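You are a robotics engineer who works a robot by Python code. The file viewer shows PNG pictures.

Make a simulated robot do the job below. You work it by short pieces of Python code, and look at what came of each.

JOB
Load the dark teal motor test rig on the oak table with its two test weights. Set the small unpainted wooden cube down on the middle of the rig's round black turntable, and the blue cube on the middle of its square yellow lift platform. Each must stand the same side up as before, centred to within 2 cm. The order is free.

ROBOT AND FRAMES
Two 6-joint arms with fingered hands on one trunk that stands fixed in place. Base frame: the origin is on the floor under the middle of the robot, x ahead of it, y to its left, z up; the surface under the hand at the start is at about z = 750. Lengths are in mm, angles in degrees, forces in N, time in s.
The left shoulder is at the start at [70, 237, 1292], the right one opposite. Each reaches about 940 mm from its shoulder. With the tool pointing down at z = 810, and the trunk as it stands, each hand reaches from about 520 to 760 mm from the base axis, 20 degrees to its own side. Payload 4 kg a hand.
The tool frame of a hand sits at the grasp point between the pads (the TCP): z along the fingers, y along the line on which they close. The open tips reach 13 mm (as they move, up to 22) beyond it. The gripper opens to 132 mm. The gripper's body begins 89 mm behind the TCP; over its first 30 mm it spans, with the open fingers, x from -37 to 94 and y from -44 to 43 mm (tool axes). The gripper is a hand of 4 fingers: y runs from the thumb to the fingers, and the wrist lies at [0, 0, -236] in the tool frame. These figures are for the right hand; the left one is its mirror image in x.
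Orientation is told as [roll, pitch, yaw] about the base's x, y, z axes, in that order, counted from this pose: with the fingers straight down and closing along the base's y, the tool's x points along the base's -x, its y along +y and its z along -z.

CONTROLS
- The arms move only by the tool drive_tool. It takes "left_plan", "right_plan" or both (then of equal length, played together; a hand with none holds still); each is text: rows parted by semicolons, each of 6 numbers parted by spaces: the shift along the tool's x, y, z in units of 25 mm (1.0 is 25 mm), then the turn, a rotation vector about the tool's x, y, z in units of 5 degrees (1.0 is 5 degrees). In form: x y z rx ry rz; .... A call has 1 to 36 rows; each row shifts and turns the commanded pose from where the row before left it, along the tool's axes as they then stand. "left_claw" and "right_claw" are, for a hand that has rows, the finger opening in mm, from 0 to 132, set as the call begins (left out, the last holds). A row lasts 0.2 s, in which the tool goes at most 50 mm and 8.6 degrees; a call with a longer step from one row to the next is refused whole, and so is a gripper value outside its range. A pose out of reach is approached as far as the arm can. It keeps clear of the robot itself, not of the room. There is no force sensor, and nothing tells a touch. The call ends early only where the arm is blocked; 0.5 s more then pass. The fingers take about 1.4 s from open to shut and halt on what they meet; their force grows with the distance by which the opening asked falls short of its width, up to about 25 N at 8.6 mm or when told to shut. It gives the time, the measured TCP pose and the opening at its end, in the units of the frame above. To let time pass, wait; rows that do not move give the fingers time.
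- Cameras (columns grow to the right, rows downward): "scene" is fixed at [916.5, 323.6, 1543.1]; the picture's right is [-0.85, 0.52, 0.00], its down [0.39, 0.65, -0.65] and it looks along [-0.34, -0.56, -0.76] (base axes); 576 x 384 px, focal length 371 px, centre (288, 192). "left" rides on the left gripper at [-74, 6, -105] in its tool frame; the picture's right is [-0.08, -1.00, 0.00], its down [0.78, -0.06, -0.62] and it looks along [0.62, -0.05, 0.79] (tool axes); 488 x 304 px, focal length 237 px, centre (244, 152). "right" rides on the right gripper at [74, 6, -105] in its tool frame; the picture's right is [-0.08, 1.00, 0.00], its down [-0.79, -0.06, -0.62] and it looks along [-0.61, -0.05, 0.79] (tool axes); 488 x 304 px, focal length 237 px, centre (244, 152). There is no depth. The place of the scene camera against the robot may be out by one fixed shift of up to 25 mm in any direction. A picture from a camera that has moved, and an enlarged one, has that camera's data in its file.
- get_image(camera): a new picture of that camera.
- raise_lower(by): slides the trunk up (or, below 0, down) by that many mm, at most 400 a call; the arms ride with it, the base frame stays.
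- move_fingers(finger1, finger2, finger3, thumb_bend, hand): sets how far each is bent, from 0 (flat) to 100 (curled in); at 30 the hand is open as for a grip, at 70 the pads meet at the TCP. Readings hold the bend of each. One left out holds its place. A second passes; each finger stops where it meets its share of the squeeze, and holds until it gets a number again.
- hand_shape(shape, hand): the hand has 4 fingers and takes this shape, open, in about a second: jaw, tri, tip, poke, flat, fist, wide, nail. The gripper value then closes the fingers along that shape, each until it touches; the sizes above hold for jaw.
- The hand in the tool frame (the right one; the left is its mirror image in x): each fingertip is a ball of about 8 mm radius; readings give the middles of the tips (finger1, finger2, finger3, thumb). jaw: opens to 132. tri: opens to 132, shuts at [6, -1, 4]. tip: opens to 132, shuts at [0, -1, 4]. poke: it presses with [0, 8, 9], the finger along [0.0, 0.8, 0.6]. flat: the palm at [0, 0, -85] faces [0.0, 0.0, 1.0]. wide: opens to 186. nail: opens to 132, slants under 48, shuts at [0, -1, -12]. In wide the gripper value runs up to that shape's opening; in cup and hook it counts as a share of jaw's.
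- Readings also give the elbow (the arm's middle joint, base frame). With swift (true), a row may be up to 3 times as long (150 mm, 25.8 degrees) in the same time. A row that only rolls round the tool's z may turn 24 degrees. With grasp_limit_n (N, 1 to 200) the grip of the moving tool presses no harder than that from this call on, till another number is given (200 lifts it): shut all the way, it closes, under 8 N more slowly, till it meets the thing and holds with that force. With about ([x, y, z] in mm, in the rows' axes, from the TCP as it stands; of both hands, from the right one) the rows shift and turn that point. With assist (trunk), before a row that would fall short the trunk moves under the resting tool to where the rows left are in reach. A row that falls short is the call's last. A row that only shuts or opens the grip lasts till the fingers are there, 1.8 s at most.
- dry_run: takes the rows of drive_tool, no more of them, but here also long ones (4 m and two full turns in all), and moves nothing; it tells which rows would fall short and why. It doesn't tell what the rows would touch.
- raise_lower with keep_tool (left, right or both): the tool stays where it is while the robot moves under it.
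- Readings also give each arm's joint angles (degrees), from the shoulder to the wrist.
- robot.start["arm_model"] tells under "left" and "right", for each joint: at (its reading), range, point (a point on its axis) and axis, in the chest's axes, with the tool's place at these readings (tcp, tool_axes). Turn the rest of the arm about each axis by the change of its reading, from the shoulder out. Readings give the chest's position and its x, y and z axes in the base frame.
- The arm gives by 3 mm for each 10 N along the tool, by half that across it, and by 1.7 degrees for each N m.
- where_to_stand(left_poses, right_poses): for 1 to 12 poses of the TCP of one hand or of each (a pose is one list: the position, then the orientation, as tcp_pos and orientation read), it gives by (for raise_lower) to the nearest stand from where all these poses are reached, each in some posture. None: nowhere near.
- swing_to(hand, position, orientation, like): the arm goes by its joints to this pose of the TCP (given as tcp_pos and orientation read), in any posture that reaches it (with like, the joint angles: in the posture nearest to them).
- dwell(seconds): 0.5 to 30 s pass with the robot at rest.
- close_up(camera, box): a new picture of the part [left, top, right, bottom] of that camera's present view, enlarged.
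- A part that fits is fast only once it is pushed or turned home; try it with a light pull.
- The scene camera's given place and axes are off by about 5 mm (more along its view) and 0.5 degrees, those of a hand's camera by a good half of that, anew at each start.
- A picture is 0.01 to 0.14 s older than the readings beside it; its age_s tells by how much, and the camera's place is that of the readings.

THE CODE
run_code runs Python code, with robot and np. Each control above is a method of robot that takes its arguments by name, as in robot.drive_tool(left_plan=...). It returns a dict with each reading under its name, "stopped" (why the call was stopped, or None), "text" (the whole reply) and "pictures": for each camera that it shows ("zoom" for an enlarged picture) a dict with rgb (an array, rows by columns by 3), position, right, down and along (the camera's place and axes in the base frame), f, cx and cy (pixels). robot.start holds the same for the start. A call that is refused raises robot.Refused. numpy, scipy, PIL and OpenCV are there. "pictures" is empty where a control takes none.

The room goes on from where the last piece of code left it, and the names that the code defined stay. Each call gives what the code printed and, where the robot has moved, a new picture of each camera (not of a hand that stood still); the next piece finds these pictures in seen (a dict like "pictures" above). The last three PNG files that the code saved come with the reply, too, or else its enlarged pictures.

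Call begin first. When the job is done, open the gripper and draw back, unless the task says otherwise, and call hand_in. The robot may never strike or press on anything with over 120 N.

Request:
begin()

```text
The code runs in /workdir/runs/start0.
clock: 0.0
left_tcp_pos: [699.4, 236.7, 931.8]
left_orientation: [0.0, -0.1, 0.1]
left_grip_width: 131.6
left_shape: jaw
left_bend: [30.0, 30.0, 30.0, 30.0]
left_fingertips: [[-22.9, 74.1, 5.1], [0.0, 73.8, 5.0], [23.0, 74.5, 5.4], [-0.3, -75.8, 4.6]]
left_joint angles: [50.2, 0.0, 0.0, 58.7, 0.0, -108.9, 90.0]
left_elbow: [366.5, 237.7, 1086.9]
right_tcp_pos: [367.8, -381.2, 1006.1]
right_orientation: [0.1, 0.0, 0.0]
right_grip_width: 131.8
right_shape: jaw
right_bend: [30.0, 30.0, 30.0, 30.0]
right_fingertips: [[23.6, 75.0, 4.2], [0.1, 73.5, 4.5], [-23.1, 73.6, 5.2], [0.2, -75.4, 3.6]]
right_joint angles: [-14.3, 100.0, 0.0, 133.6, 87.1, -72.9, -44.7]
right_elbow: [113.5, -592.0, 1347.9]
trunk travel left (down, up): [-775.0, 165.0]
chest position: [1.6, 0.8, 1292.5]
chest axes: [[1.0, 0.0001, -0.0003], [-0.0001, 1.0, 0.0001], [0.0003, -0.0001, 1.0]]
at 0 s; pictures: scene, right, left
```

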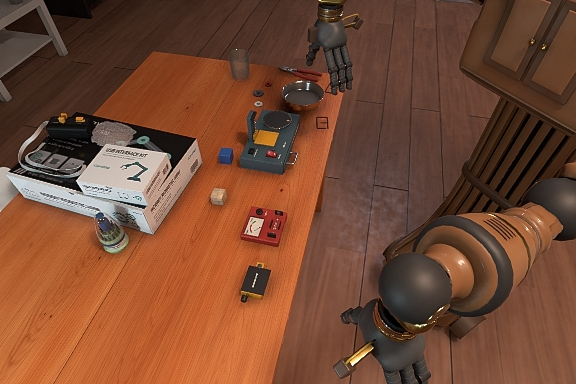

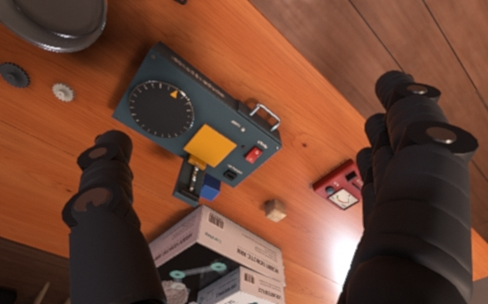

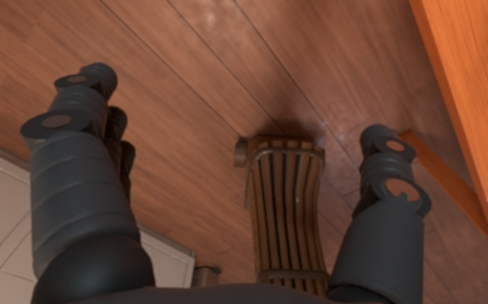

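```python
import json
print({k:(v if k not in('pictures','arm_model','text') else '...') for k,v in robot.start.items()})
for c,p in robot.start['pictures'].items():
    print(c,{k:(v if k!='rgb' else v.shape) for k,v in p.items()})
print(robot.start['arm_model'])
a=robot.close_up(camera='scene',box=[200,90,320,190])
b=robot.close_up(camera='scene',box=[180,130,300,250])
c=robot.close_up(camera='right',box=[100,30,300,230])
print(a['text'])
```

```text
{'stopped': None, 'text': '...', 'clock': 0.0, 'left_tcp_pos': [699.4, 236.7, 931.8], 'left_orientation': [0.0, -0.1, 0.1], 'left_grip_width': 131.6, 'left_shape': 'jaw', 'left_bend': [30.0, 30.0, 30.0, 30.0], 'left_fingertips': [[-22.9, 74.1, 5.1], [0.0, 73.8, 5.0], [23.0, 74.5, 5.4], [-0.3, -75.8, 4.6]], 'left_joint angles': [50.2, 0.0, 0.0, 58.7, 0.0, -108.9, 90.0], 'left_elbow': [366.5, 237.7, 1086.9], 'right_tcp_pos': [367.8, -381.2, 1006.1], 'right_orientation': [0.1, 0.0, 0.0], 'right_grip_width': 131.8, 'right_shape': 'jaw', 'right_bend': [30.0, 30.0, 30.0, 30.0], 'right_fingertips': [[23.6, 75.0, 4.2], [0.1, 73.5, 4.5], [-23.1, 73.6, 5.2], [0.2, -75.4, 3.6]], 'right_joint angles': [-14.3, 100.0, 0.0, 133.6, 87.1, -72.9, -44.7], 'right_elbow': [113.5, -592.0, 1347.9], 'trunk travel left (down, up)': [-775.0, 165.0], 'chest position': [1.6, 0.8, 1292.5], 'chest axes': [[1.0, 0.0001, -0.0003], [-0.0001, 1.0, 0.0001], [0.0003, -0.0001, 1.0]], 'pictures': '...', 'arm_model': '...'}
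scene {'position': array([ 916.5,  323.6, 1543.1]), 'right': array([-0.8535,  0.5211,  0.    ]), 'down': array([ 0.3947,  0.6464, -0.653 ]), 'along': array([-0.3403, -0.5574, -0.7573]), 'f': 371.2, 'cx': 288.0, 'cy': 192.0, 'age_s': 0.119, 'rgb': (384, 576, 3)}
right {'position': array([ 294.9, -373.9, 1110.2]), 'right': array([0.0778, 0.997 , 0.0015]), 'down': array([ 0.7846, -0.0622,  0.6169]), 'along': array([ 0.6151, -0.0468, -0.7871]), 'f': 237.2, 'cx': 244.0, 'cy': 152.0, 'age_s': 0.046, 'rgb': (304, 488, 3)}
left {'position': array([ 772.2,  242.8, 1038.4]), 'right': array([ 7.850e-02, -9.969e-01,  8.000e-04]), 'down': array([-0.7845, -0.0613,  0.617 ]), 'along': array([-0.6151, -0.049 , -0.787 ]), 'f': 237.2, 'cx': 244.0, 'cy': 152.0, 'age_s': 0.037, 'rgb': (304, 488, 3)}
{'left': {'at': [50.23, 0.02, 0.0, 58.68, 0.04, -108.9, 90.05], 'range': [[-66.0, 170.0], [-23.0, 147.0], [0.0, 0.0], [2.0, 144.0], [-164.0, 164.0], [-115.0, 115.0], [-172.0, 172.0]], 'point': [[69.6, 163.9, 0.3], [69.6, 236.8, 0.3], [152.2, 236.8, -68.5], [365.1, 236.9, -204.9], [478.7, 237.0, -199.0], [698.4, 237.0, -123.7], [698.4, 237.0, -178.7]], 'axis': [[0.0, -1.0, 0.0001], [0.6395, 0.0, 0.7688], [0.0, 0.0, 0.0], [0.0003, -1.0, -0.0002], [-0.946, -0.0002, -0.3243], [0.0001, -1.0, 0.0004], [-0.0004, 0.0004, 1.0]], 'slides': [False, False, False, False, False, False, False], 'tcp': [698.5, 236.9, -360.0], 'tool_axes': [[-1.0, -0.0009, -0.0004], [-0.0009, 1.0, -0.0004], [0.0004, -0.0004, -1.0]]}, 'right': {'at': [-14.26, 100.01, 0.0, 133.57, 87.14, -72.87, -44.75], 'range': [[-66.0, 170.0], [-23.0, 147.0], [0.0, 0.0], [2.0, 144.0], [-164.0, 164.0], [-115.0, 115.0], [-172.0, 172.0]], 'point': [[69.6, -163.7, 0.3], [69.6, -236.6, 0.3], [74.2, -342.5, 18.4], [115.2, -589.6, 53.0], [210.6, -537.7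, 19.3], [366.9, -380.0, -49.1], [366.9, -380.0, -104.1]], 'axis': [[0.0, -1.0, 0.0001], [-0.9693, 0.0, 0.246], [0.0, 0.0, 0.0], [0.2423, 0.1738, 0.9545], [0.6728, 0.6788, -0.2944], [0.7103, -0.7039, 0.0001], [0.0003, 0.0001, -1.0]], 'slides': [False, False, False, False, False, False, False], 'tcp': [366.9, -380.0, -285.4], 'tool_axes': [[-1.0, 0.0, -0.0003], [0.0, 1.0, 0.0001], [0.0003, 0.0001, -1.0]]}}
3.84 times; it has an f, cx and cy of its own
at 0 s; pictures: 002_zoom.png, 003_zoom.png, 004_zoom.png
```

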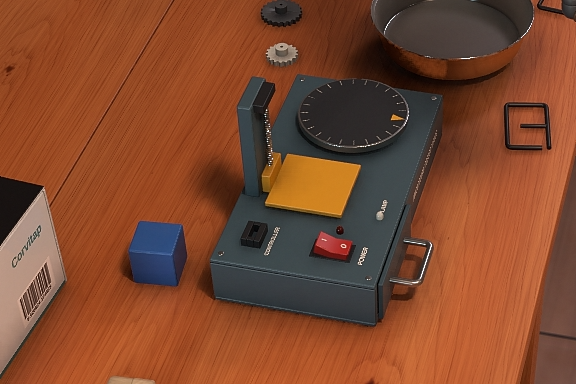

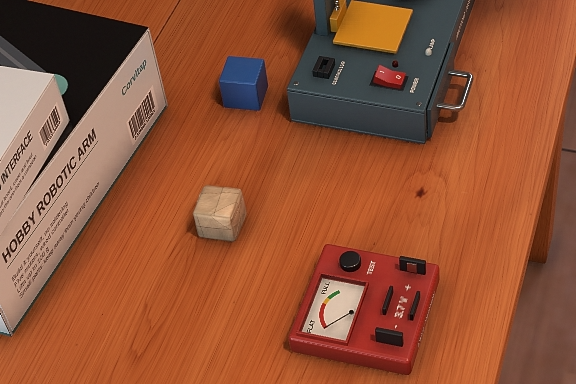

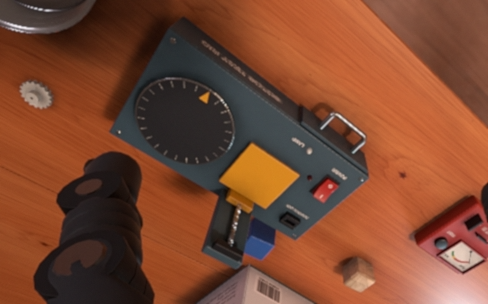

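```python
from PIL import Image, ImageDraw
import cv2
from scipy.spatial.transform import Rotation as Rot
np.set_printoptions(precision=1,suppress=True)
def ray(p,u,v):
    d=p['along']+p['right']*(u-p['cx'])/p['f']+p['down']*(v-p['cy'])/p['f']
    return np.array(p['position'],float),d/np.linalg.norm(d)
def onz(p,u,v,z):
    o,d=ray(p,u,v); return o+d*(z-o[2])/d[2]
def tri(*obs):
    A=np.zeros((3,3));b=np.zeros(3);rs=[]
    for p,u,v in obs:
        o,d=ray(p,u,v);M=np.eye(3)-np.outer(d,d);A+=M;b+=M@o;rs.append((o,M))
    X=np.linalg.solve(A,b)
    return X,[round(float(np.linalg.norm(M@(X-o))),1) for o,M in rs]
def proj(p,X):
    d=np.array(X,float)-p['position'];z=d@p['along']
    return np.array([p['cx']+p['f']*(d@p['right'])/z,p['cy']+p['f']*(d@p['down'])/z])
A=a['pictures']['zoom'];B=b['pictures']['zoom'];C=c['pictures']['zoom']
print({k:v for k,v in A.items() if k!='rgb'},A['rgb'].shape)
print({k:v for k,v in C.items() if k!='rgb'},C['rgb'].shape)
print('turntable',tri((A,353,113),(C,185,120)))
print('tri mark',tri((A,397,118),(C,205,97)))
print('plat',tri((A,313,184),(C,259,176)))
for n,pa,pc in [('p1',(287,154),(219,180)),('p2',(361,164),(252,142)),('p3',(341,215),(299,175)),('p4',(264,205),(267,210))]:
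    print(n,tri((A,*pa),(C,*pc)))
print('switch',tri((A,333,243),(C,325,189)))
print('gear',tri((A,282,52),(C,36,94)))
print('wood',tri((B,219,212),(C,358,274)))
print('blue',tri((B,243,82),(C,260,239)))
print('post',tri((A,257,92),(C,222,252)))
print('knot',tri((B,421,192),(C,403,175)))
```

```text
{'position': array([ 916.5,  323.6, 1543.1]), 'right': array([-0.9,  0.5,  0. ]), 'down': array([ 0.4,  0.6, -0.7]), 'along': array([-0.3, -0.6, -0.8]), 'f': 1425.3, 'cx': 395.5, 'cy': 391.7, 'age_s': 0.119} (384, 576, 3)
{'position': array([ 294.9, -373.9, 1110.2]), 'right': array([0.1, 1. , 0. ]), 'down': array([ 0.8, -0.1,  0.6]), 'along': array([ 0.6, -0. , -0.8]), 'f': 360.6, 'cx': 310.9, 'cy': 185.4, 'age_s': 0.046} (304, 488, 3)
turntable (array([ 450.7, -507.9,  795. ]), [0.4, 0.4])
tri mark (array([ 426.1, -479.8,  799.5]), [1.6, 1.6])
plat (array([ 523.1, -447.3,  795.2]), [0.7, 0.7])
p1 (array([ 523.6, -490.7,  796.1]), [1.6, 1.6])
p2 (array([ 479.2, -446.9,  796.7]), [0.7, 0.7])
p3 (array([ 523.4, -403.2,  796.9]), [1.3, 1.3])
p4 (array([ 569.3, -444.5,  797.9]), [2.0, 2.0])
switch (array([ 544.7, -377. ,  798.1]), [0.4, 0.4])
gear (array([ 431.2, -676. ,  746.7]), [1.9, 1.9])
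wood (array([ 738. , -336.3,  765.2]), [1.0, 1.0])
blue (array([ 651.6, -471. ,  765.5]), [0.5, 0.5])
post (array([ 550.5, -478.1,  876.6]), [1.3, 1.3])
knot (array([ 570.8, -278.9,  747. ]), [0.6, 0.6])
at 0 s; pictures: none, as the robot has not moved
```

```python
S=robot.start['pictures']['scene']
for uv in [(340,85),(322,180),(272,384),(153,52)]:
    print('table',onz(S,*uv,749))
def ortho(p,z,x0,x1,y0,y1,s=2,grid=50):
    # image: right=+x, up=+y
    xs=np.arange(x0,x1,1/s);ys=np.arange(y1,y0,-1/s)
    X,Y=np.meshgrid(xs,ys);P=np.stack([X,Y,np.full_like(X,z)],-1)-p['position']
    Z=P@p['along'];U=p['cx']+p['f']*(P@p['right'])/Z;V=p['cy']+p['f']*(P@p['down'])/Z
    im=cv2.remap(np.ascontiguousarray(p['rgb']),(U-0.5).astype('f4'),(V-0.5).astype('f4'),cv2.INTER_CUBIC)
    im=Image.fromarray(im);d=ImageDraw.Draw(im)
    for x in range(int(np.ceil(x0/grid)*grid),int(x1),grid):
        d.text(((x-x0)*s+2,2),str(x),fill=(255,255,255))
        for y in range(int(np.ceil(y0/grid)*grid),int(y1),grid):
            u,v=(x-x0)*s,(y1-y)*s
            d.line([u-3,v,u+3,v],fill=(0,255,0));d.line([u,v-3,u,v+3],fill=(0,255,0))
    for y in range(int(np.ceil(y0/grid)*grid),int(y1),grid):
        d.text((2,(y1-y)*s+2),str(y),fill=(255,255,255))
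    return im
z=robot.close_up(camera='scene',box=[100,60,340,260])['pictures']['zoom']
ortho(z,749,300,950,-750,-150,s=1.5).save('o1.png')
ortho(A,797,350,700,-620,-320,s=2.5).save('o2.png')
for yaw in (-45,0,45,-90):
    print(yaw,robot.where_to_stand(right_poses=[[738,-336,765,0,0,yaw],[738,-336,880,0,0,yaw],[652,-471,765,0,0,yaw],[451,-508,815,0,0,yaw],[523,-447,815,0,0,yaw],[523,-447,930,0,0,yaw]])['text'])
```

```text
table [ 116.  -612.4  749. ]
table [ 451.3 -248.7  749. ]
table [844.5 145.6 749. ]
table [  638.7 -1215.9   749. ]
-45 by: None
0 by: None
45 by: None
-90 by: None
at 0 s; pictures: scene, o1.png, o2.png
```

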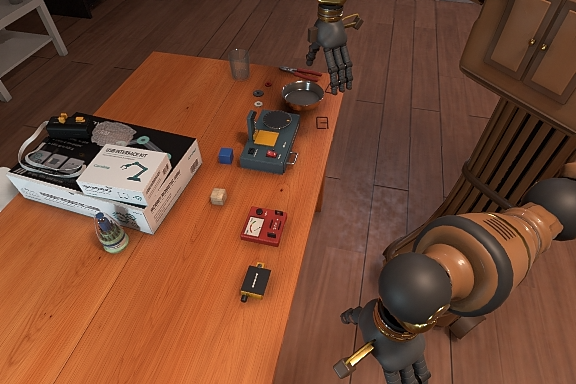

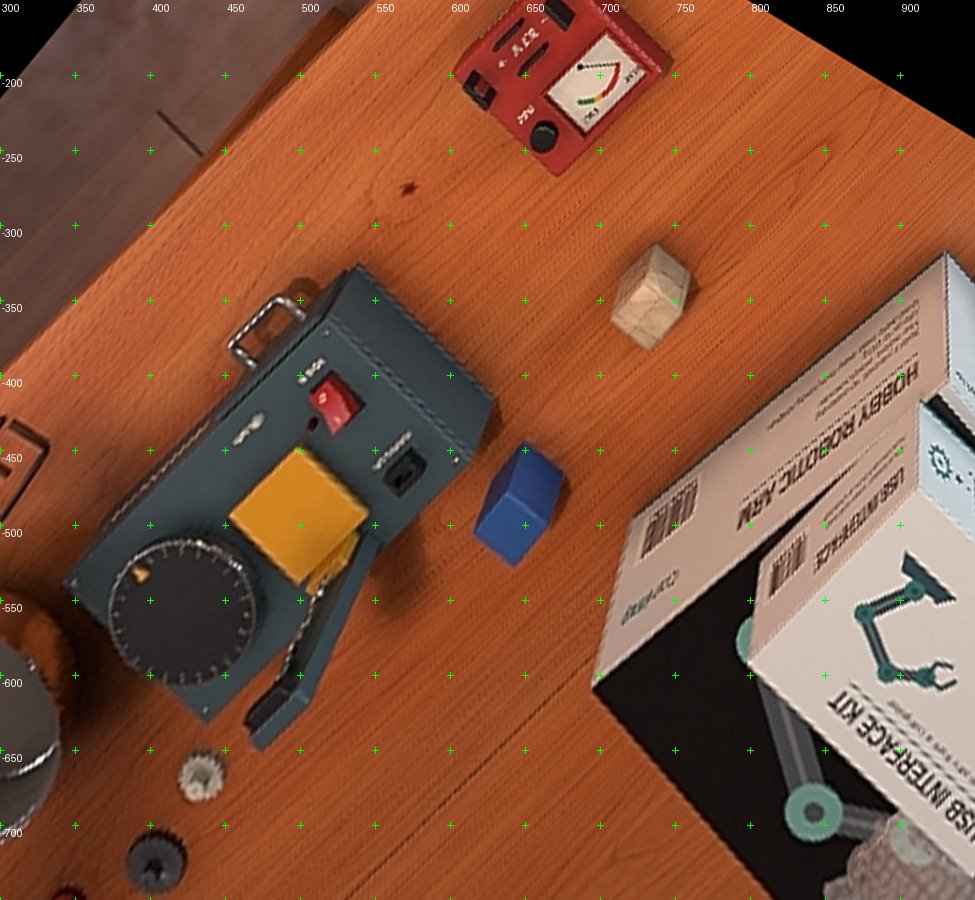

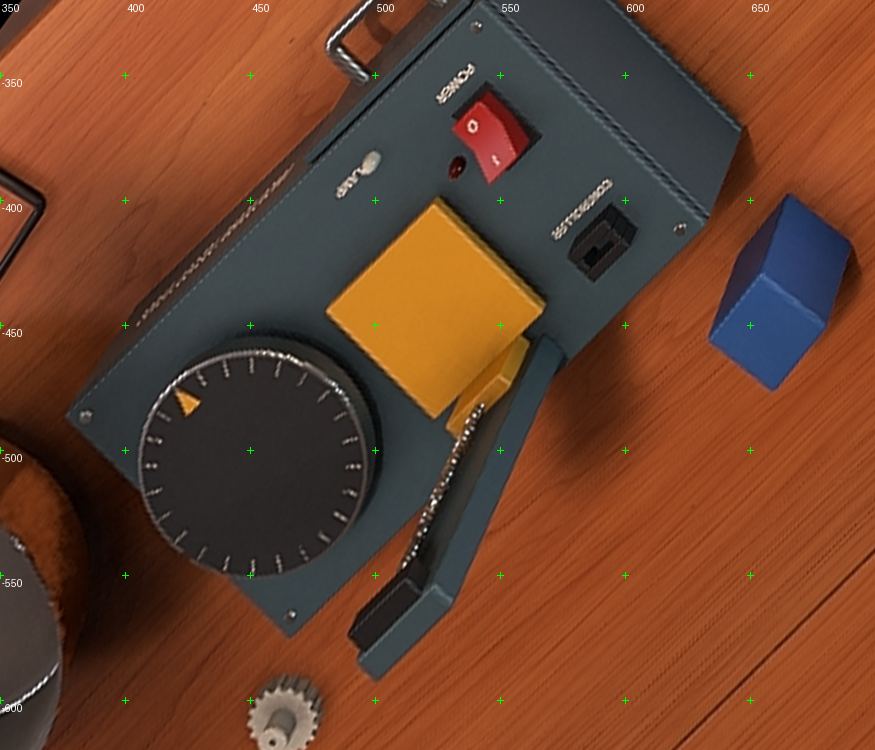

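```python
for P in [[738,-336,765],[738,-336,880],[652,-471,765],[652,-471,930],[451,-508,815],[523,-447,815],[523,-447,930]]:
    out=[]
    for ori in ([0,0,-45],[0,0,0],[0,-15,-45],[0,-15,0]):
        out.append(robot.where_to_stand(right_poses=[P+ori])['text'])
    print(P,out)
```

```text
[738, -336, 765] ['by: None', 'by: None', 'by: -300.0', 'by: -300.0']
[738, -336, 880] ['by: None', 'by: None', 'by: -100.0', 'by: -100.0']
[652, -471, 765] ['by: -200.0', 'by: -200.0', 'by: -200.0', 'by: -300.0']
[652, -471, 930] ['by: 0.0', 'by: 0.0', 'by: -100.0', 'by: -100.0']
[451, -508, 815] ['by: 0.0', 'by: 0.0', 'by: 0.0', 'by: 0.0']
[523, -447, 815] ['by: 0.0', 'by: 0.0', 'by: 0.0', 'by: 0.0']
[523, -447, 930] ['by: 0.0', 'by: 0.0', 'by: 0.0', 'by: 0.0']
at 0 s; pictures: scene
```

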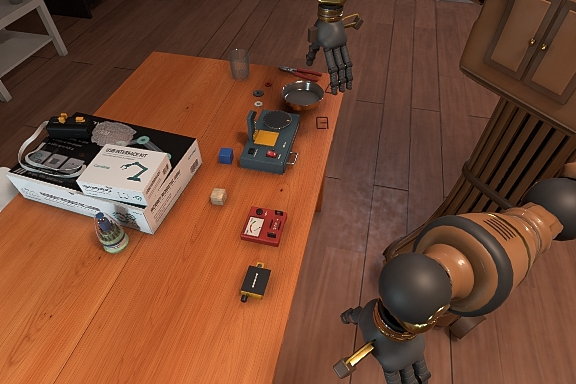

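```python
from scipy.optimize import least_squares
AM=robot.start['arm_model']
R0=np.diag([-1.,1,-1])
def ori2R(o): return Rot.from_euler('xyz',o,degrees=True).as_matrix()@R0
def R2ori(R): return Rot.from_matrix(R@R0.T).as_euler('xyz',degrees=True)
def fk(q,hand='right',chest=np.array([1.6,0.8,1292.5])):
    m=AM[hand];R=np.eye(3);t=np.zeros(3);pts=[]
    for i in range(7):
        p=np.array(m['point'][i]);pts.append(R@p+t+chest)
        ax=np.array(m['axis'][i])
        if np.linalg.norm(ax)<.5: continue
        Ri=Rot.from_rotvec(ax/np.linalg.norm(ax)*np.radians(q[i]-m['at'][i])).as_matrix()
        t=R@(p-Ri@p)+t;R=R@Ri
    return R@np.array(m['tcp'])+t+chest,R@np.array(m['tool_axes']).T,pts
def ik(P,R,cz,q0,hand='right'):
    m=AM[hand];idx=[0,1,3,4,5,6]
    lo=np.array([m['range'][i][0] for i in idx]);hi=np.array([m['range'][i][1] for i in idx])
    def f(x):
        q=np.zeros(7);q[idx]=x
        p,Rr,_=fk(q,hand,np.array([1.6,.8,cz]))
        return np.r_[p-P,Rot.from_matrix(Rr@R.T).as_rotvec()*300]
    r=least_squares(f,np.clip(np.array(q0)[idx],lo+.01,hi-.01),bounds=(lo,hi))
    q=np.zeros(7);q[idx]=r.x
    return q,np.linalg.norm(r.fun),fk(q,hand,np.array([1.6,.8,cz]))[2][3]
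q0=robot.start['right_joint angles']
for cz in (1192,1142,1092,1042):
    print('cz',cz)
    for P,o in [([738,-336,765],[0,0,-45]),([738,-336,765],[0,-8,-45]),([738,-336,765],[0,-15,-45]),([738,-336,850],[0,-15,-45]),([652,-471,765],[0,0,-40]),([652,-471,900],[0,0,-40]),([523,-447,815],[0,0,-45]),([451,-508,815],[0,-15,-45])]:
        q,e,el=ik(np.array(P),ori2R(o),cz,q0);print(P,o,q,round(e,1),el)
robot.close_up(camera='scene',box=[195,175,243,215])
robot.close_up(camera='scene',box=[200,135,255,175])
```

```text
cz 1192
[738, -336, 765] [0, 0, -45] [ 64.7   8.3   0.   18.9   3.6 -83.9 -52.9] 0.0 [ 405.2 -287.8 1068.9]
[738, -336, 765] [0, -8, -45] [ 52.7   7.    0.   41.8  -0.9 -88.6 -50.4] 0.0 [ 373.4 -279.4 1001.9]
[738, -336, 765] [0, -15, -45] [ 46.9   5.5   0.   51.8  -6.1 -87.6 -49. ] 0.0 [ 353.2 -270.2  971.4]
[738, -336, 850] [0, -15, -45] [ 50.    5.9   0.   60.4  -6.  -99.2 -50.7] 0.0 [ 364.6 -272.7  987.3]
[652, -471, 765] [0, 0, -40] [ 44.1  23.5   0.   52.7  16.8 -98.9 -64.1] 0.0 [ 322.5 -378.7  978. ]
[652, -471, 900] [0, 0, -40] [-55.4 147.    0.   72.8 161.2 -46.4 -65.6] 43.4 [ 336.4 -431.  1337.2]
[523, -447, 815] [0, 0, -45] [-55.1 143.9   0.   95.2 138.9 -30.9 -39. ] 0.0 [ 326.6 -446.9 1332.6]
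[451, -508, 815] [0, -15, -45] [ -9.1  67.7   0.  114.1  52.1 -84.8 -22.2] 0.0 [  80.6 -567.4 1052.9]
cz 1142
[738, -336, 765] [0, 0, -45] [ 61.7   8.7   0.   33.1   4.1 -95.1 -52.3] 0.0 [ 398.1 -290.1 1002. ]
[738, -336, 765] [0, -8, -45] [ 53.6   7.3   0.   48.6  -0.7 -96.2 -50.8] 0.0 [ 375.9 -281.2  956.3]
[738, -336, 765] [0, -15, -45] [ 48.3   5.8   0.   57.6  -6.  -94.7 -50. ] 0.0 [ 358.5 -271.8  928.7]
[738, -336, 850] [0, -15, -45] [-46.9 147.    0.   93.8 148.9 -16.8 -48. ] 160.5 [ 312. -431. 1325.]
[652, -471, 765] [0, 0, -40] [  45.7   24.6    0.    58.1   17.6 -105.8  -63.2] 0.0 [ 326.2 -385.   937. ]
[652, -471, 900] [0, 0, -40] [-50.2 147.    0.   73.3 159.1 -51.2 -63.8] 41.6 [ 322. -431. 1311.]
[523, -447, 815] [0, 0, -45] [-47.2 141.9   0.   97.9 135.7 -36.9 -36.9] 0.0 [ 299.4 -456.9 1311.2]
[451, -508, 815] [0, -15, -45] [-21.2  97.2   0.  117.1  70.3 -64.7  -9.4] 0.0 [ 116.6 -591.4 1173.1]
cz 1092
[738, -336, 765] [0, 0, -45] [-50.7 147.    0.   89.  164.  -26.7 -59.6] 168.6 [ 323.5 -431.  1258.7]
[738, -336, 765] [0, -8, -45] [  55.8    7.5    0.    52.8   -0.8 -102.6  -51.2] 0.0 [ 382.7 -282.6  918.4]
[738, -336, 765] [0, -15, -45] [  50.9    6.     0.    61.4   -6.1 -101.   -51. ] 0.0 [ 367.7 -273.   891.8]
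[738, -336, 850] [0, -15, -45] [-41.6 147.    0.   94.5 147.2 -21.3 -46.1] 158.0 [ 294.2 -431.  1296.3]
[652, -471, 765] [0, 0, -40] [-59.3 147.    0.   72.2 163.3 -43.1 -67.4] 46.4 [ 345.6 -431.1 1219.1]
[652, -471, 900] [0, 0, -40] [-45.2 147.    0.   73.  157.9 -56.1 -62.9] 42.6 [ 306.5 -431.  1282. ]
[523, -447, 815] [0, 0, -45] [-39.8 140.7   0.   99.4 134.7 -43.2 -36.3] 0.0 [ 272.7 -462.9 1285.3]
[451, -508, 815] [0, -15, -45] [ -8.2  90.    0.  118.   71.6 -79.5 -14.4] 6.4 [ 102.1 -594.3 1088. ]
cz 1042
[738, -336, 765] [0, 0, -45] [-46.5 147.    0.   88.5 164.  -31.6 -59. ] 163.4 [ 310.5 -431.  1226.8]
[738, -336, 765] [0, -8, -45] [-46.7 147.    0.   89.8 162.7 -25.4 -59.5] 160.1 [ 311.3 -431.  1225.9]
[738, -336, 765] [0, -15, -45] [-45.3 147.    0.   94.1 148.1 -18.1 -47.2] 159.5 [ 306.8 -431.  1231.6]
[738, -336, 850] [0, -15, -45] [-36.6 147.    0.   94.7 147.1 -25.8 -45.8] 158.0 [ 275.5 -431.  1265.1]
[652, -471, 765] [0, 0, -40] [-53.8 147.    0.   73.  160.5 -47.8 -65. ] 42.6 [ 332.2 -431.  1194.7]
[652, -471, 900] [0, 0, -40] [-40.6 147.    0.   72.2 157.3 -61.1 -62.7] 46.5 [ 290.6 -431.  1250.2]
[523, -447, 815] [0, 0, -45] [-33.2 140.4   0.   99.8 135.4 -49.5 -36.8] 0.0 [ 248.4 -464.5 1256.2]
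[451, -508, 815] [0, -15, -45] [  0.2  90.    0.  118.2  75.8 -86.9 -16.3] 9.0 [ 102.4 -594.3 1042.6]
at 0 s; pictures: 040_zoom.png, 041_zoom.png
```

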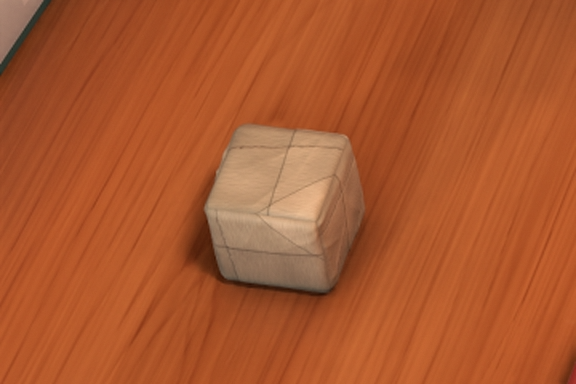

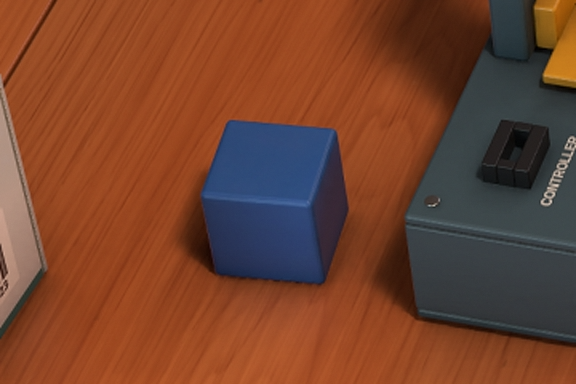

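```python
W=robot.close_up(camera='scene',box=[195,175,243,215])['pictures']['zoom']
Bz=robot.close_up(camera='scene',box=[200,135,255,175])['pictures']['zoom']
def cube_pts(x,y,yaw,s,h,z0):
    c,sn=np.cos(np.radians(yaw)),np.sin(np.radians(yaw))
    return np.array([[x+s/2*(c*i-sn*j),y+s/2*(sn*i+c*j),z0+h*k] for k in (1,0) for i,j in ((-1,-1),(-1,1),(1,1),(1,-1))])
def fitcube(p,pix,x0,z0=749):
    def f(v):
        P=cube_pts(*v,z0);return np.concatenate([proj(p,P[i])-np.array(uv) for i,uv in pix.items()])
    r=least_squares(f,x0);return r.x,np.abs(r.fun).max()
print(fitcube(W,{0:(238,123),1:(350,133),2:(320,222),3:(204,208),7:(221,284),6:(334,297),5:(367,212)},[738,-336,50,30,30]))
print(fitcube(Bz,{0:(228,120),1:(337,128),2:(313,205),3:(202,195),7:(216,275),6:(324,284),5:(349,210)},[652,-471,50,30,30]))
state={'r':robot.start}
def cur(hand='right'):
    r=state['r'];return np.array(r[hand+'_tcp_pos'],float),ori2R(r[hand+'_orientation'])
def rows_for(wps,hand='right',step=25,astep=5,start=None):
    P,R=start if start is not None else cur(hand);rows=[]
    for Pt,ot in wps:
        Pt=np.array(Pt,float);Rt=ori2R(ot) if np.ndim(ot)==1 else ot
        rv=Rot.from_matrix(R.T@Rt).as_rotvec()
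        n=max(1,int(np.ceil(max(np.linalg.norm(Pt-P)/step,np.degrees(np.linalg.norm(rv))/astep))))
        d=(Pt-P)/n
        for i in range(n):
            rows.append(np.r_[R.T@d/25,np.degrees(rv)/n/5]);R=R@Rot.from_rotvec(rv/n).as_matrix()
        P=Pt
    return rows
def txt(rows): return '; '.join(' '.join('%.4f'%v for v in r) for r in rows)
def show(r,hand='right'):
    print('t',r['clock'],'stopped',r['stopped'],'tcp',r[hand+'_tcp_pos'],'ori',r[hand+'_orientation'],'w',r[hand+'_grip_width'],'q',r[hand+'_joint angles'],'elbow',r[hand+'_elbow'],'chest',r['chest position'])
def go(wps,claw=None,step=25,astep=5,hand='right',**kw):
    rows=rows_for(wps,hand,step,astep)
    args={hand+'_plan':txt(rows)}
    if claw is not None: args[hand+'_claw']=claw
    r=robot.drive_tool(**args,**kw);state['r']=r;show(r,hand);return r
def dry(wps,hand='right',**kw):
    print(robot.dry_run(**{hand+'_plan':txt(rows_for(wps,hand,**kw))})['text'])
qg=[46,6,0,52,-6,-88,-49]
for cz in (1232,1192):
  for P,o in [([738,-336,765],[0,-12,-40]),([738,-336,900],[0,-12,-40]),([652,-471,765],[0,-5,-40]),([652,-471,930],[0,-5,-40]),([523,-447,815],[0,-5,-45]),([523,-447,930],[0,-5,-45]),([451,-508,815],[0,-12,-45]),([451,-508,900],[0,-12,-45]),([560,-350,920],[0,-12,-45])]:
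        q,e,el=ik(np.array(P),ori2R(o),cz,qg);print(cz,P,o,q,round(e,1),el)
dry([([480,-380,980],[0,-5,-45])])
```

```text
(array([ 737.8, -332.1,   49.6,   33. ,   33.6]), np.float64(2.275178901498009))
(array([ 651.7, -467.1,   51.5,   34.7,   34.6]), np.float64(1.317681918853566))
1232 [738, -336, 765] [0, -12, -40] [ 48.7   6.2   0.   42.3  -2.9 -81.4 -54.2] 0.0 [ 359.5 -274.8 1020.6]
1232 [738, -336, 900] [0, -12, -40] [  52.1    7.     0.    58.7   -2.6 -101.1  -55.9] 0.0 [ 371.1 -279.6 1038.3]
1232 [652, -471, 765] [0, -5, -40] [ 39.   22.5   0.   55.   15.1 -91.5 -62.9] 0.0 [ 303.9 -373.   994.6]
1232 [652, -471, 930] [0, -5, -40] [  46.5   26.     0.    69.5   17.2 -113.3  -61.1] 0.0 [ 326.5 -392.8 1033.1]
1232 [523, -447, 815] [0, -5, -45] [  15.2   34.1    0.    96.5   31.4 -107.3  -42.4] 0.0 [ 179.2 -436.9  954.2]
1232 [523, -447, 930] [0, -5, -45] [  20.3   44.1    0.   105.1   45.5 -115.   -34.8] 18.8 [ 190.  -485.1 1001.7]
1232 [451, -508, 815] [0, -12, -45] [ -6.8  58.8   0.  108.8  47.8 -87.3 -29. ] 0.0 [  80.3 -542.3 1044.1]
1232 [451, -508, 900] [0, -12, -45] [ -7.   76.2   0.  114.6  63.4 -85.  -20.6] 0.0 [  91.8 -583.9 1143.6]
1232 [560, -350, 920] [0, -12, -45] [  22.1   20.4    0.   107.8   14.9 -115.   -42.8] 42.0 [ 226.7 -360.6  932.8]
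1192 [738, -336, 765] [0, -12, -40] [ 48.5   6.5   0.   49.2  -2.6 -88.1 -54.7] 0.0 [ 358.9 -276.5  980. ]
1192 [738, -336, 900] [0, -12, -40] [  54.7    7.1    0.    60.7   -2.7 -105.6  -56.4] 0.0 [ 379.5 -280.3 1012.2]
1192 [652, -471, 765] [0, -5, -40] [ 39.6  23.6   0.   60.3  16.  -97.4 -62.1] 0.0 [ 304.8 -379.3  959.3]
1192 [652, -471, 930] [0, -5, -40] [  50.1   26.4    0.    68.8   17.  -115.   -61.8] 13.1 [ 337.6 -395.1 1010.2]
1192 [523, -447, 815] [0, -5, -45] [  17.7   36.3    0.    99.5   34.3 -112.1  -40.5] 0.0 [ 188.9 -447.8  926.5]
1192 [523, -447, 930] [0, -5, -45] [  21.5   49.5    0.   107.8   52.9 -115.   -31.1] 30.9 [ 185.7 -508.4  987.2]
1192 [451, -508, 815] [0, -12, -45] [ -6.7  66.2   0.  112.   54.5 -87.3 -25. ] 0.0 [  85.4 -563.7 1044.8]
1192 [451, -508, 900] [0, -12, -45] [-10.   90.    0.  116.   74.  -77.5 -16.5] 1.3 [ 102.  -594.3 1187. ]
1192 [560, -350, 920] [0, -12, -45] [  22.7   27.2    0.   111.4   25.4 -115.   -37.9] 62.9 [ 223.  -399.6  910.2]
every row is in reach
right fingertips at the last pose, as now bent (base frame): [[516.0, -311.0, 974.0], [532.0, -327.0, 976.0], [548.0, -343.0, 978.0], [427.0, -432.0, 977.0]]
at 0 s; pictures: scene, 042_zoom.png, 043_zoom.png
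```

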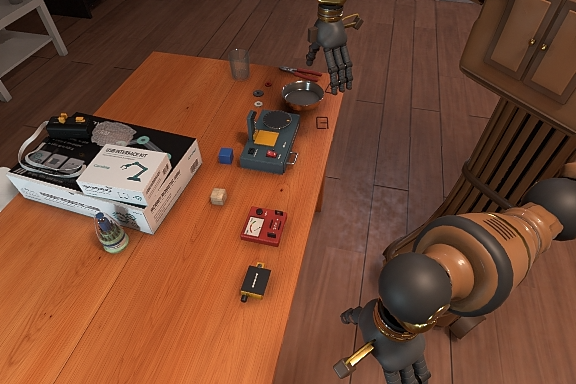

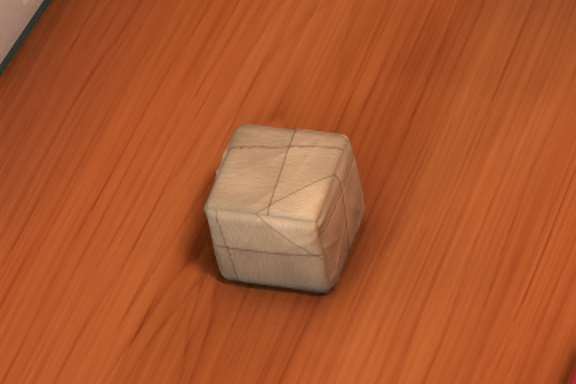

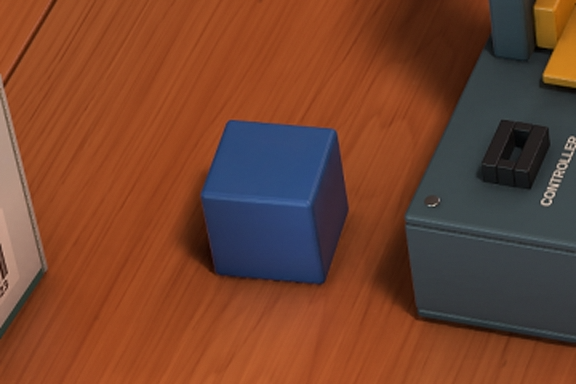

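```python
r=go([([480,-380,980],[0,-5,-45])])
print(r['pictures'].keys())
V1=robot.get_image(camera='right')['pictures']['right']
V1z=robot.close_up(camera='right',box=[120,20,380,200])['pictures']['zoom']
```

```text
t 2.7 stopped None tcp [479.1, -380.3, 980.9] ori [0.0, -5.1, -45.4] w 131.8 q [-40.0, 146.8, 0.0, 116.6, 114.0, -29.5, -7.0] elbow [286.4, -432.7, 1502.9] chest [1.4, 0.5, 1292.5]
dict_keys([])
at 3 s; pictures: scene, right, 048_zoom.png
```

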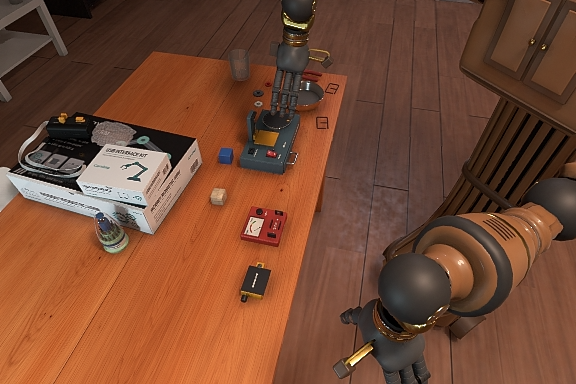

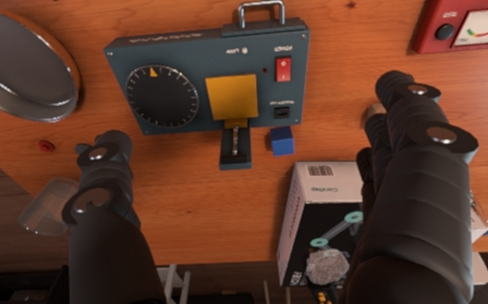

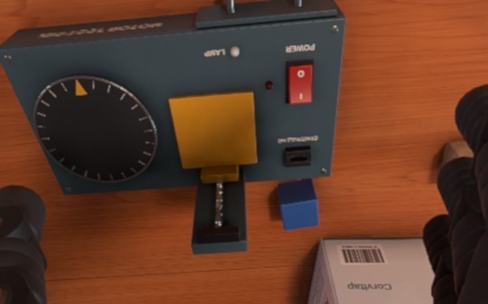

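```python
D=V1z
for n,pa,pc,pd in [('p1',(287,154),(219,180),(182,169)),('p2',(361,164),(252,142),(168.5,98)),('p3',(341,215),(299,175),(253.5,92)),('p4',(264,205),(267,210),(257,163)),('tt',(353,113),(185,120),(96,130)),('mark',(397,118),(205,97),(80,88))]:
    print(n,tri((A,*pa),(C,*pc),(D,*pd)),tri((C,*pc),(D,*pd)))
for i,ub,ud in [(0,(228,120),(284,230)),(3,(202,195),(319,226)),(2,(313,205),(317,199)),(1,(337,128),(280,204))]:
    print('blue',i,tri((Bz,*ub),(D,*ud)))
for cz in (1292,1262):
  for P,o in [([738,-332,765],[0,-12,-40]),([738,-332,900],[0,-12,-40]),([652,-467,765],[0,-5,-40]),([652,-467,930],[0,-5,-40]),([523,-447,815],[0,-5,-45]),([523,-447,930],[0,-5,-45]),([451,-508,815],[0,-12,-45]),([451,-508,900],[0,-12,-45]),([560,-350,920],[0,-12,-45]),([620,-360,960],[0,-5,-45]),([500,-520,980],[0,-5,-45])]:
        q,e,el=ik(np.array(P),ori2R(o),cz,qg);print(cz,P,o,q,round(e,1),el)
```

```text
p1 (array([ 522.8, -493.2,  796.9]), [3.8, 2.0, 4.8]) (array([ 517.3, -489.1,  808.9]), [2.0, 2.0])
p2 (array([ 478.4, -448.8,  797. ]), [2.1, 1.8, 3.4]) (array([ 475.2, -446.5,  806.2]), [1.5, 1.5])
p3 (array([ 523. , -405. ,  796.9]), [2.5, 1.5, 2.9]) (array([ 519.6, -404.4,  804.8]), [1.2, 1.2])
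p4 (array([ 568.1, -447.5,  797.9]), [3.8, 2.8, 4.8]) (array([ 558.2, -443.5,  814. ]), [1.3, 1.3])
tt (array([ 450. , -509.3,  795.6]), [1.8, 1.4, 2.9]) (array([ 447.8, -505.9,  803.3]), [1.3, 1.3])
mark (array([ 425.2, -481.5,  800.3]), [3.2, 1.8, 3.7]) (array([ 423.5, -478.6,  810. ]), [1.1, 1.1])
blue 0 (array([ 653.1, -501.9,  778.5]), [3.6, 3.6])
blue 3 (array([ 675. , -473.5,  780. ]), [3.9, 3.9])
blue 2 (array([ 647.4, -451.7,  779. ]), [3.4, 3.4])
blue 1 (array([ 625.3, -480. ,  778.2]), [3.1, 3.1])
1292 [738, -332, 765] [0, -12, -40] [ 53.4   5.4   0.   23.1  -4.1 -67.  -52.8] 0.0 [ 376.5 -269.7 1104.9]
1292 [738, -332, 900] [0, -12, -40] [ 49.3   6.3   0.   53.8  -2.8 -93.4 -54.9] 0.0 [ 361.6 -275.4 1083.6]
1292 [652, -467, 765] [0, -5, -40] [ 39.8  20.4   0.   44.1  13.4 -81.5 -64.3] 0.0 [ 310.5 -360.8 1054.4]
1292 [652, -467, 930] [0, -5, -40] [  42.2   24.7    0.    66.8   16.7 -106.4  -60.9] 0.0 [ 313.2 -385.7 1072.2]
1292 [523, -447, 815] [0, -5, -45] [ 12.7  30.6   0.   90.6  27.1 -99.7 -45.4] 0.0 [ 169.7 -418.4  998.3]
1292 [523, -447, 930] [0, -5, -45] [  18.8   37.     0.   100.5   35.4 -113.9  -39.8] 0.0 [ 193.2 -451.4 1031.4]
1292 [451, -508, 815] [0, -12, -45] [ -6.7  49.3   0.  102.8  39.1 -84.8 -35. ] 0.0 [  75.1 -507.5 1056.4]
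1292 [451, -508, 900] [0, -12, -45] [ -6.7  63.3   0.  110.9  51.9 -87.5 -26.5] 0.0 [  83.4 -556.  1128.5]
1292 [560, -350, 920] [0, -12, -45] [  20.9   15.3    0.   103.6    7.3 -115.   -45.7] 6.0 [ 224.  -330.2  980.5]
1292 [620, -360, 960] [0, -5, -45] [  35.7   16.1    0.    85.2   11.9 -115.   -48.2] 21.5 [ 297.8 -335.  1031. ]
1292 [500, -520, 980] [0, -5, -45] [  17.1   54.1    0.    99.5   52.7 -109.4  -38.2] 0.0 [ 162.9 -526.2 1100.6]
1262 [738, -332, 765] [0, -12, -40] [ 49.8   5.7   0.   35.2  -3.5 -75.5 -53.4] 0.0 [ 363.9 -271.2 1056. ]
1262 [738, -332, 900] [0, -12, -40] [ 50.4   6.5   0.   56.7  -2.8 -97.5 -55.3] 0.0 [ 365.7 -276.3 1059.6]
1262 [652, -467, 765] [0, -5, -40] [ 38.9  21.3   0.   50.5  14.2 -86.9 -63.3] 0.0 [ 305.3 -366.1 1022.1]
1262 [652, -467, 930] [0, -5, -40] [  44.1   25.2    0.    68.7   17.  -110.   -60.8] 0.0 [ 319.4 -388.6 1051.3]
1262 [523, -447, 815] [0, -5, -45] [  13.8   32.4    0.    93.8   29.2 -103.5  -43.9] 0.0 [ 173.7 -427.9  975.8]
1262 [523, -447, 930] [0, -5, -45] [  19.8   40.1    0.   102.7   39.9 -115.   -37.6] 8.3 [ 193.5 -466.5 1014.7]
1262 [451, -508, 815] [0, -12, -45] [ -6.8  53.8   0.  106.   43.2 -86.4 -32. ] 0.0 [  77.2 -525.1 1048.5]
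1262 [451, -508, 900] [0, -12, -45] [ -6.7  69.2   0.  112.9  57.3 -86.9 -23.5] 0.0 [  87.4 -571.  1132.5]
1262 [560, -350, 920] [0, -12, -45] [  21.5   17.3    0.   105.6   10.2 -115.   -44.6] 24.5 [ 225.9 -342.4  955.5]
1262 [620, -360, 960] [0, -5, -45] [  37.2   17.1    0.    85.8   13.5 -115.   -48. ] 39.5 [ 303.3 -341.1 1008.3]
1262 [500, -520, 980] [0, -5, -45] [  20.1   55.4    0.   100.3   54.6 -112.7  -37.4] 0.0 [ 170.6 -530.7 1081.7]
at 3 s; pictures: none, as the robot has not moved
```

```python
qa=np.array(state['r']['right_joint angles'])
Pt,ot=[500,-530,1000],[0,-5,-45]
qb,e,el=ik(np.array(Pt),ori2R(ot),1292.5,qg);print(qb,e)
for s in np.linspace(0,1,9):
    p,R,pts=fk(qa+(qb-qa)*s);print(p,R2ori(R),pts[3])
```

```text
[  18.8   56.1    0.    98.8   54.7 -110.5  -38.6] 1.4897410027245116e-13
[ 480.4 -379.   981.8] [ -0.   -5.2 -45.2] [ 287.8 -432.1 1502.6]
[ 491. -431. 1015.] [  0.5  -8.4 -44.4] [ 235.3 -487.2 1491.1]
[ 493.  -480.  1038.6] [  0.7 -11.2 -44.3] [ 185.3 -532.5 1461.3]
[ 489.4 -522.3 1051. ] [  0.7 -13.3 -44.7] [ 143.7 -566.3 1415.3]
[ 483.8 -554.5 1052. ] [  0.5 -14.3 -45.5] [ 115.  -587.1 1357. ]
[ 479.7 -573.3 1043.2] [  0.3 -13.9 -46.4] [ 102.4 -594.3 1291.8]
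[ 480.1 -576.2 1028.1] [  0.2 -12.2 -46.8] [ 107.4 -587.4 1225.5]
[ 486.9 -561.8 1011.8] [  0.   -9.1 -46.5] [ 129.1 -566.8 1164.3]
[ 500. -530. 1000.] [ -0.  -5. -45.] [ 165.2 -533.4 1113.7]
at 3 s; pictures: none, as the robot has not moved
```

```python
r=robot.swing_to(hand='right',position=Pt,orientation=ot,like=[float(v) for v in qb]);state['r']=r;show(r)
views=[]
def snap(box=None):
    p=robot.get_image(camera='right')['pictures']['right']
    z=robot.close_up(camera='right',box=box)['pictures']['zoom'] if box else None
    views.append((cur(),p,z));return z if box else p
E=snap([150,0,410,160])
```

```text
t 7.5 stopped None tcp [500.4, -530.7, 1000.7] ori [0.1, -5.3, -45.2] w 131.8 q [18.9, 56.0, 0.0, 99.0, 54.5, -110.6, -38.3] elbow [164.2, -535.6, 1113.6] chest [1.9, 0.8, 1292.1]
at 7 s; pictures: scene, right, 052_zoom.png
```

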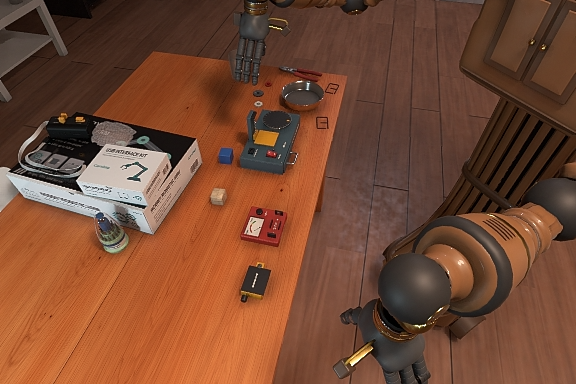

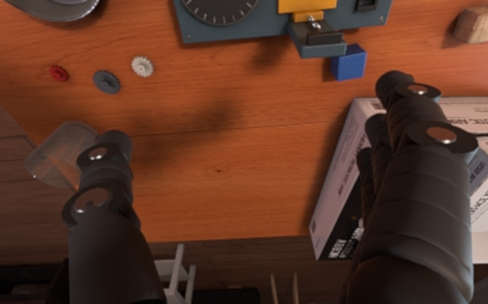

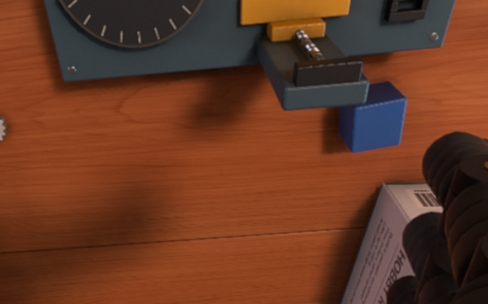

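```python
dry([([610,-440,960],[0,-10,-40]),([640,-330,930],[0,-12,-40])])
r=go([([610,-440,960],[0,-10,-40])])
F=snap([170,0,370,130])
r=go([([660,-310,910],[0,-12,-40])])
G=snap([150,20,350,150])
```

```text
every row is in reach
right fingertips at the last pose, as now bent (base frame): [[669.0, -258.0, 919.0], [687.0, -272.0, 924.0], [704.0, -287.0, 929.0], [591.0, -387.0, 925.0]]
t 9.2 stopped None tcp [608.8, -441.0, 960.1] ori [-0.4, -9.7, -39.9] w 131.8 q [33.4, 26.1, 0.0, 87.5, 18.5, -113.6, -54.5] elbow [273.0, -394.6, 1041.0] chest [1.5, 0.5, 1292.1]
t 10.9 stopped None tcp [663.1, -309.3, 908.9] ori [0.3, -11.8, -39.9] w 131.8 q [35.8, 5.2, 0.0, 80.1, -2.8, -106.3, -53.9] elbow [302.6, -270.2, 1023.1] chest [1.6, 0.7, 1292.1]
at 11 s; pictures: scene, right, 057_zoom.png, 060_zoom.png
```

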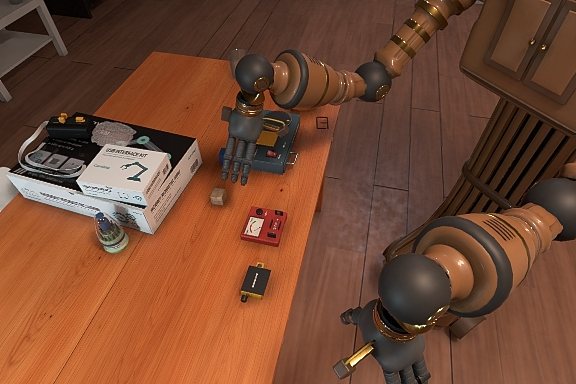

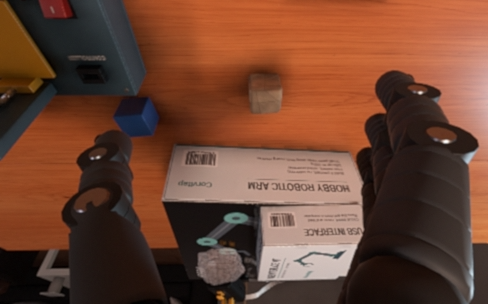

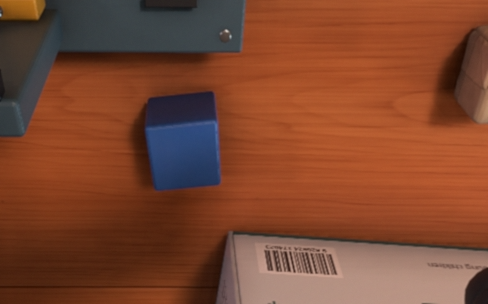

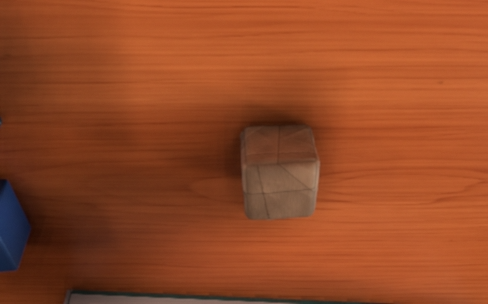

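```python
def settle(t=0.5):
    r=robot.dwell(seconds=t);state['r']=r;show(r);return r
settle()
G=snap([150,20,350,150])
for w in (34,50,70):
    r=robot.drive_tool(right_plan='0 0 0 0 0 0',right_claw=w);state['r']=r
    print(w,r['right_grip_width'],r['right_fingertips'],r['right_bend'])
show(r)
print(fitcube(G,{0:(245,220),3:(316,217),2:(320,160),1:(241,163),5:(241,126),6:(313,124)},[738,-336,50,33,33]))
print(fitcube(F,{0:(154,191),3:(221,184),2:(218,120),1:(145,126),5:(148,97),6:(214,91)},[652,-470,50,33,33]))
```

```text
t 11.4 stopped None tcp [663.0, -309.3, 908.8] ori [0.3, -11.8, -39.9] w 131.8 q [35.7, 5.2, 0.0, 80.1, -2.8, -106.3, -53.9] elbow [302.6, -270.2, 1023.1] chest [1.7, 0.8, 1292.1]
34 34.1 [[22.8, 23.4, 5.0], [-0.2, 22.4, 4.7], [-23.2, 22.6, 3.7], [0.2, -24.4, 3.1]] [61.0, 61.0, 61.0, 60.0]
50 49.5 [[23.2, 32.6, 4.5], [0.6, 33.7, 4.7], [-23.3, 33.3, 5.3], [0.5, -34.3, 2.1]] [55.0, 55.0, 55.0, 55.0]
70 68.6 [[21.9, 42.2, 5.6], [0.0, 43.3, 4.8], [-23.5, 43.1, 5.7], [-0.2, -44.5, 4.5]] [49.0, 49.0, 49.0, 49.0]
t 15.5 stopped None tcp [663.0, -309.4, 908.9] ori [0.3, -11.8, -39.9] w 68.6 q [35.7, 5.2, 0.0, 80.1, -2.7, -106.3, -53.9] elbow [302.6, -270.2, 1023.1] chest [1.7, 0.8, 1292.1]
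(array([ 737.3, -340.2,   48.6,   35.8,   29.9]), np.float64(1.9103499053927067))
(array([ 648.9, -477.5,   50.8,   35.8,   33.6]), np.float64(0.8896331241870712))
at 16 s; pictures: scene, right, 064_zoom.png
```

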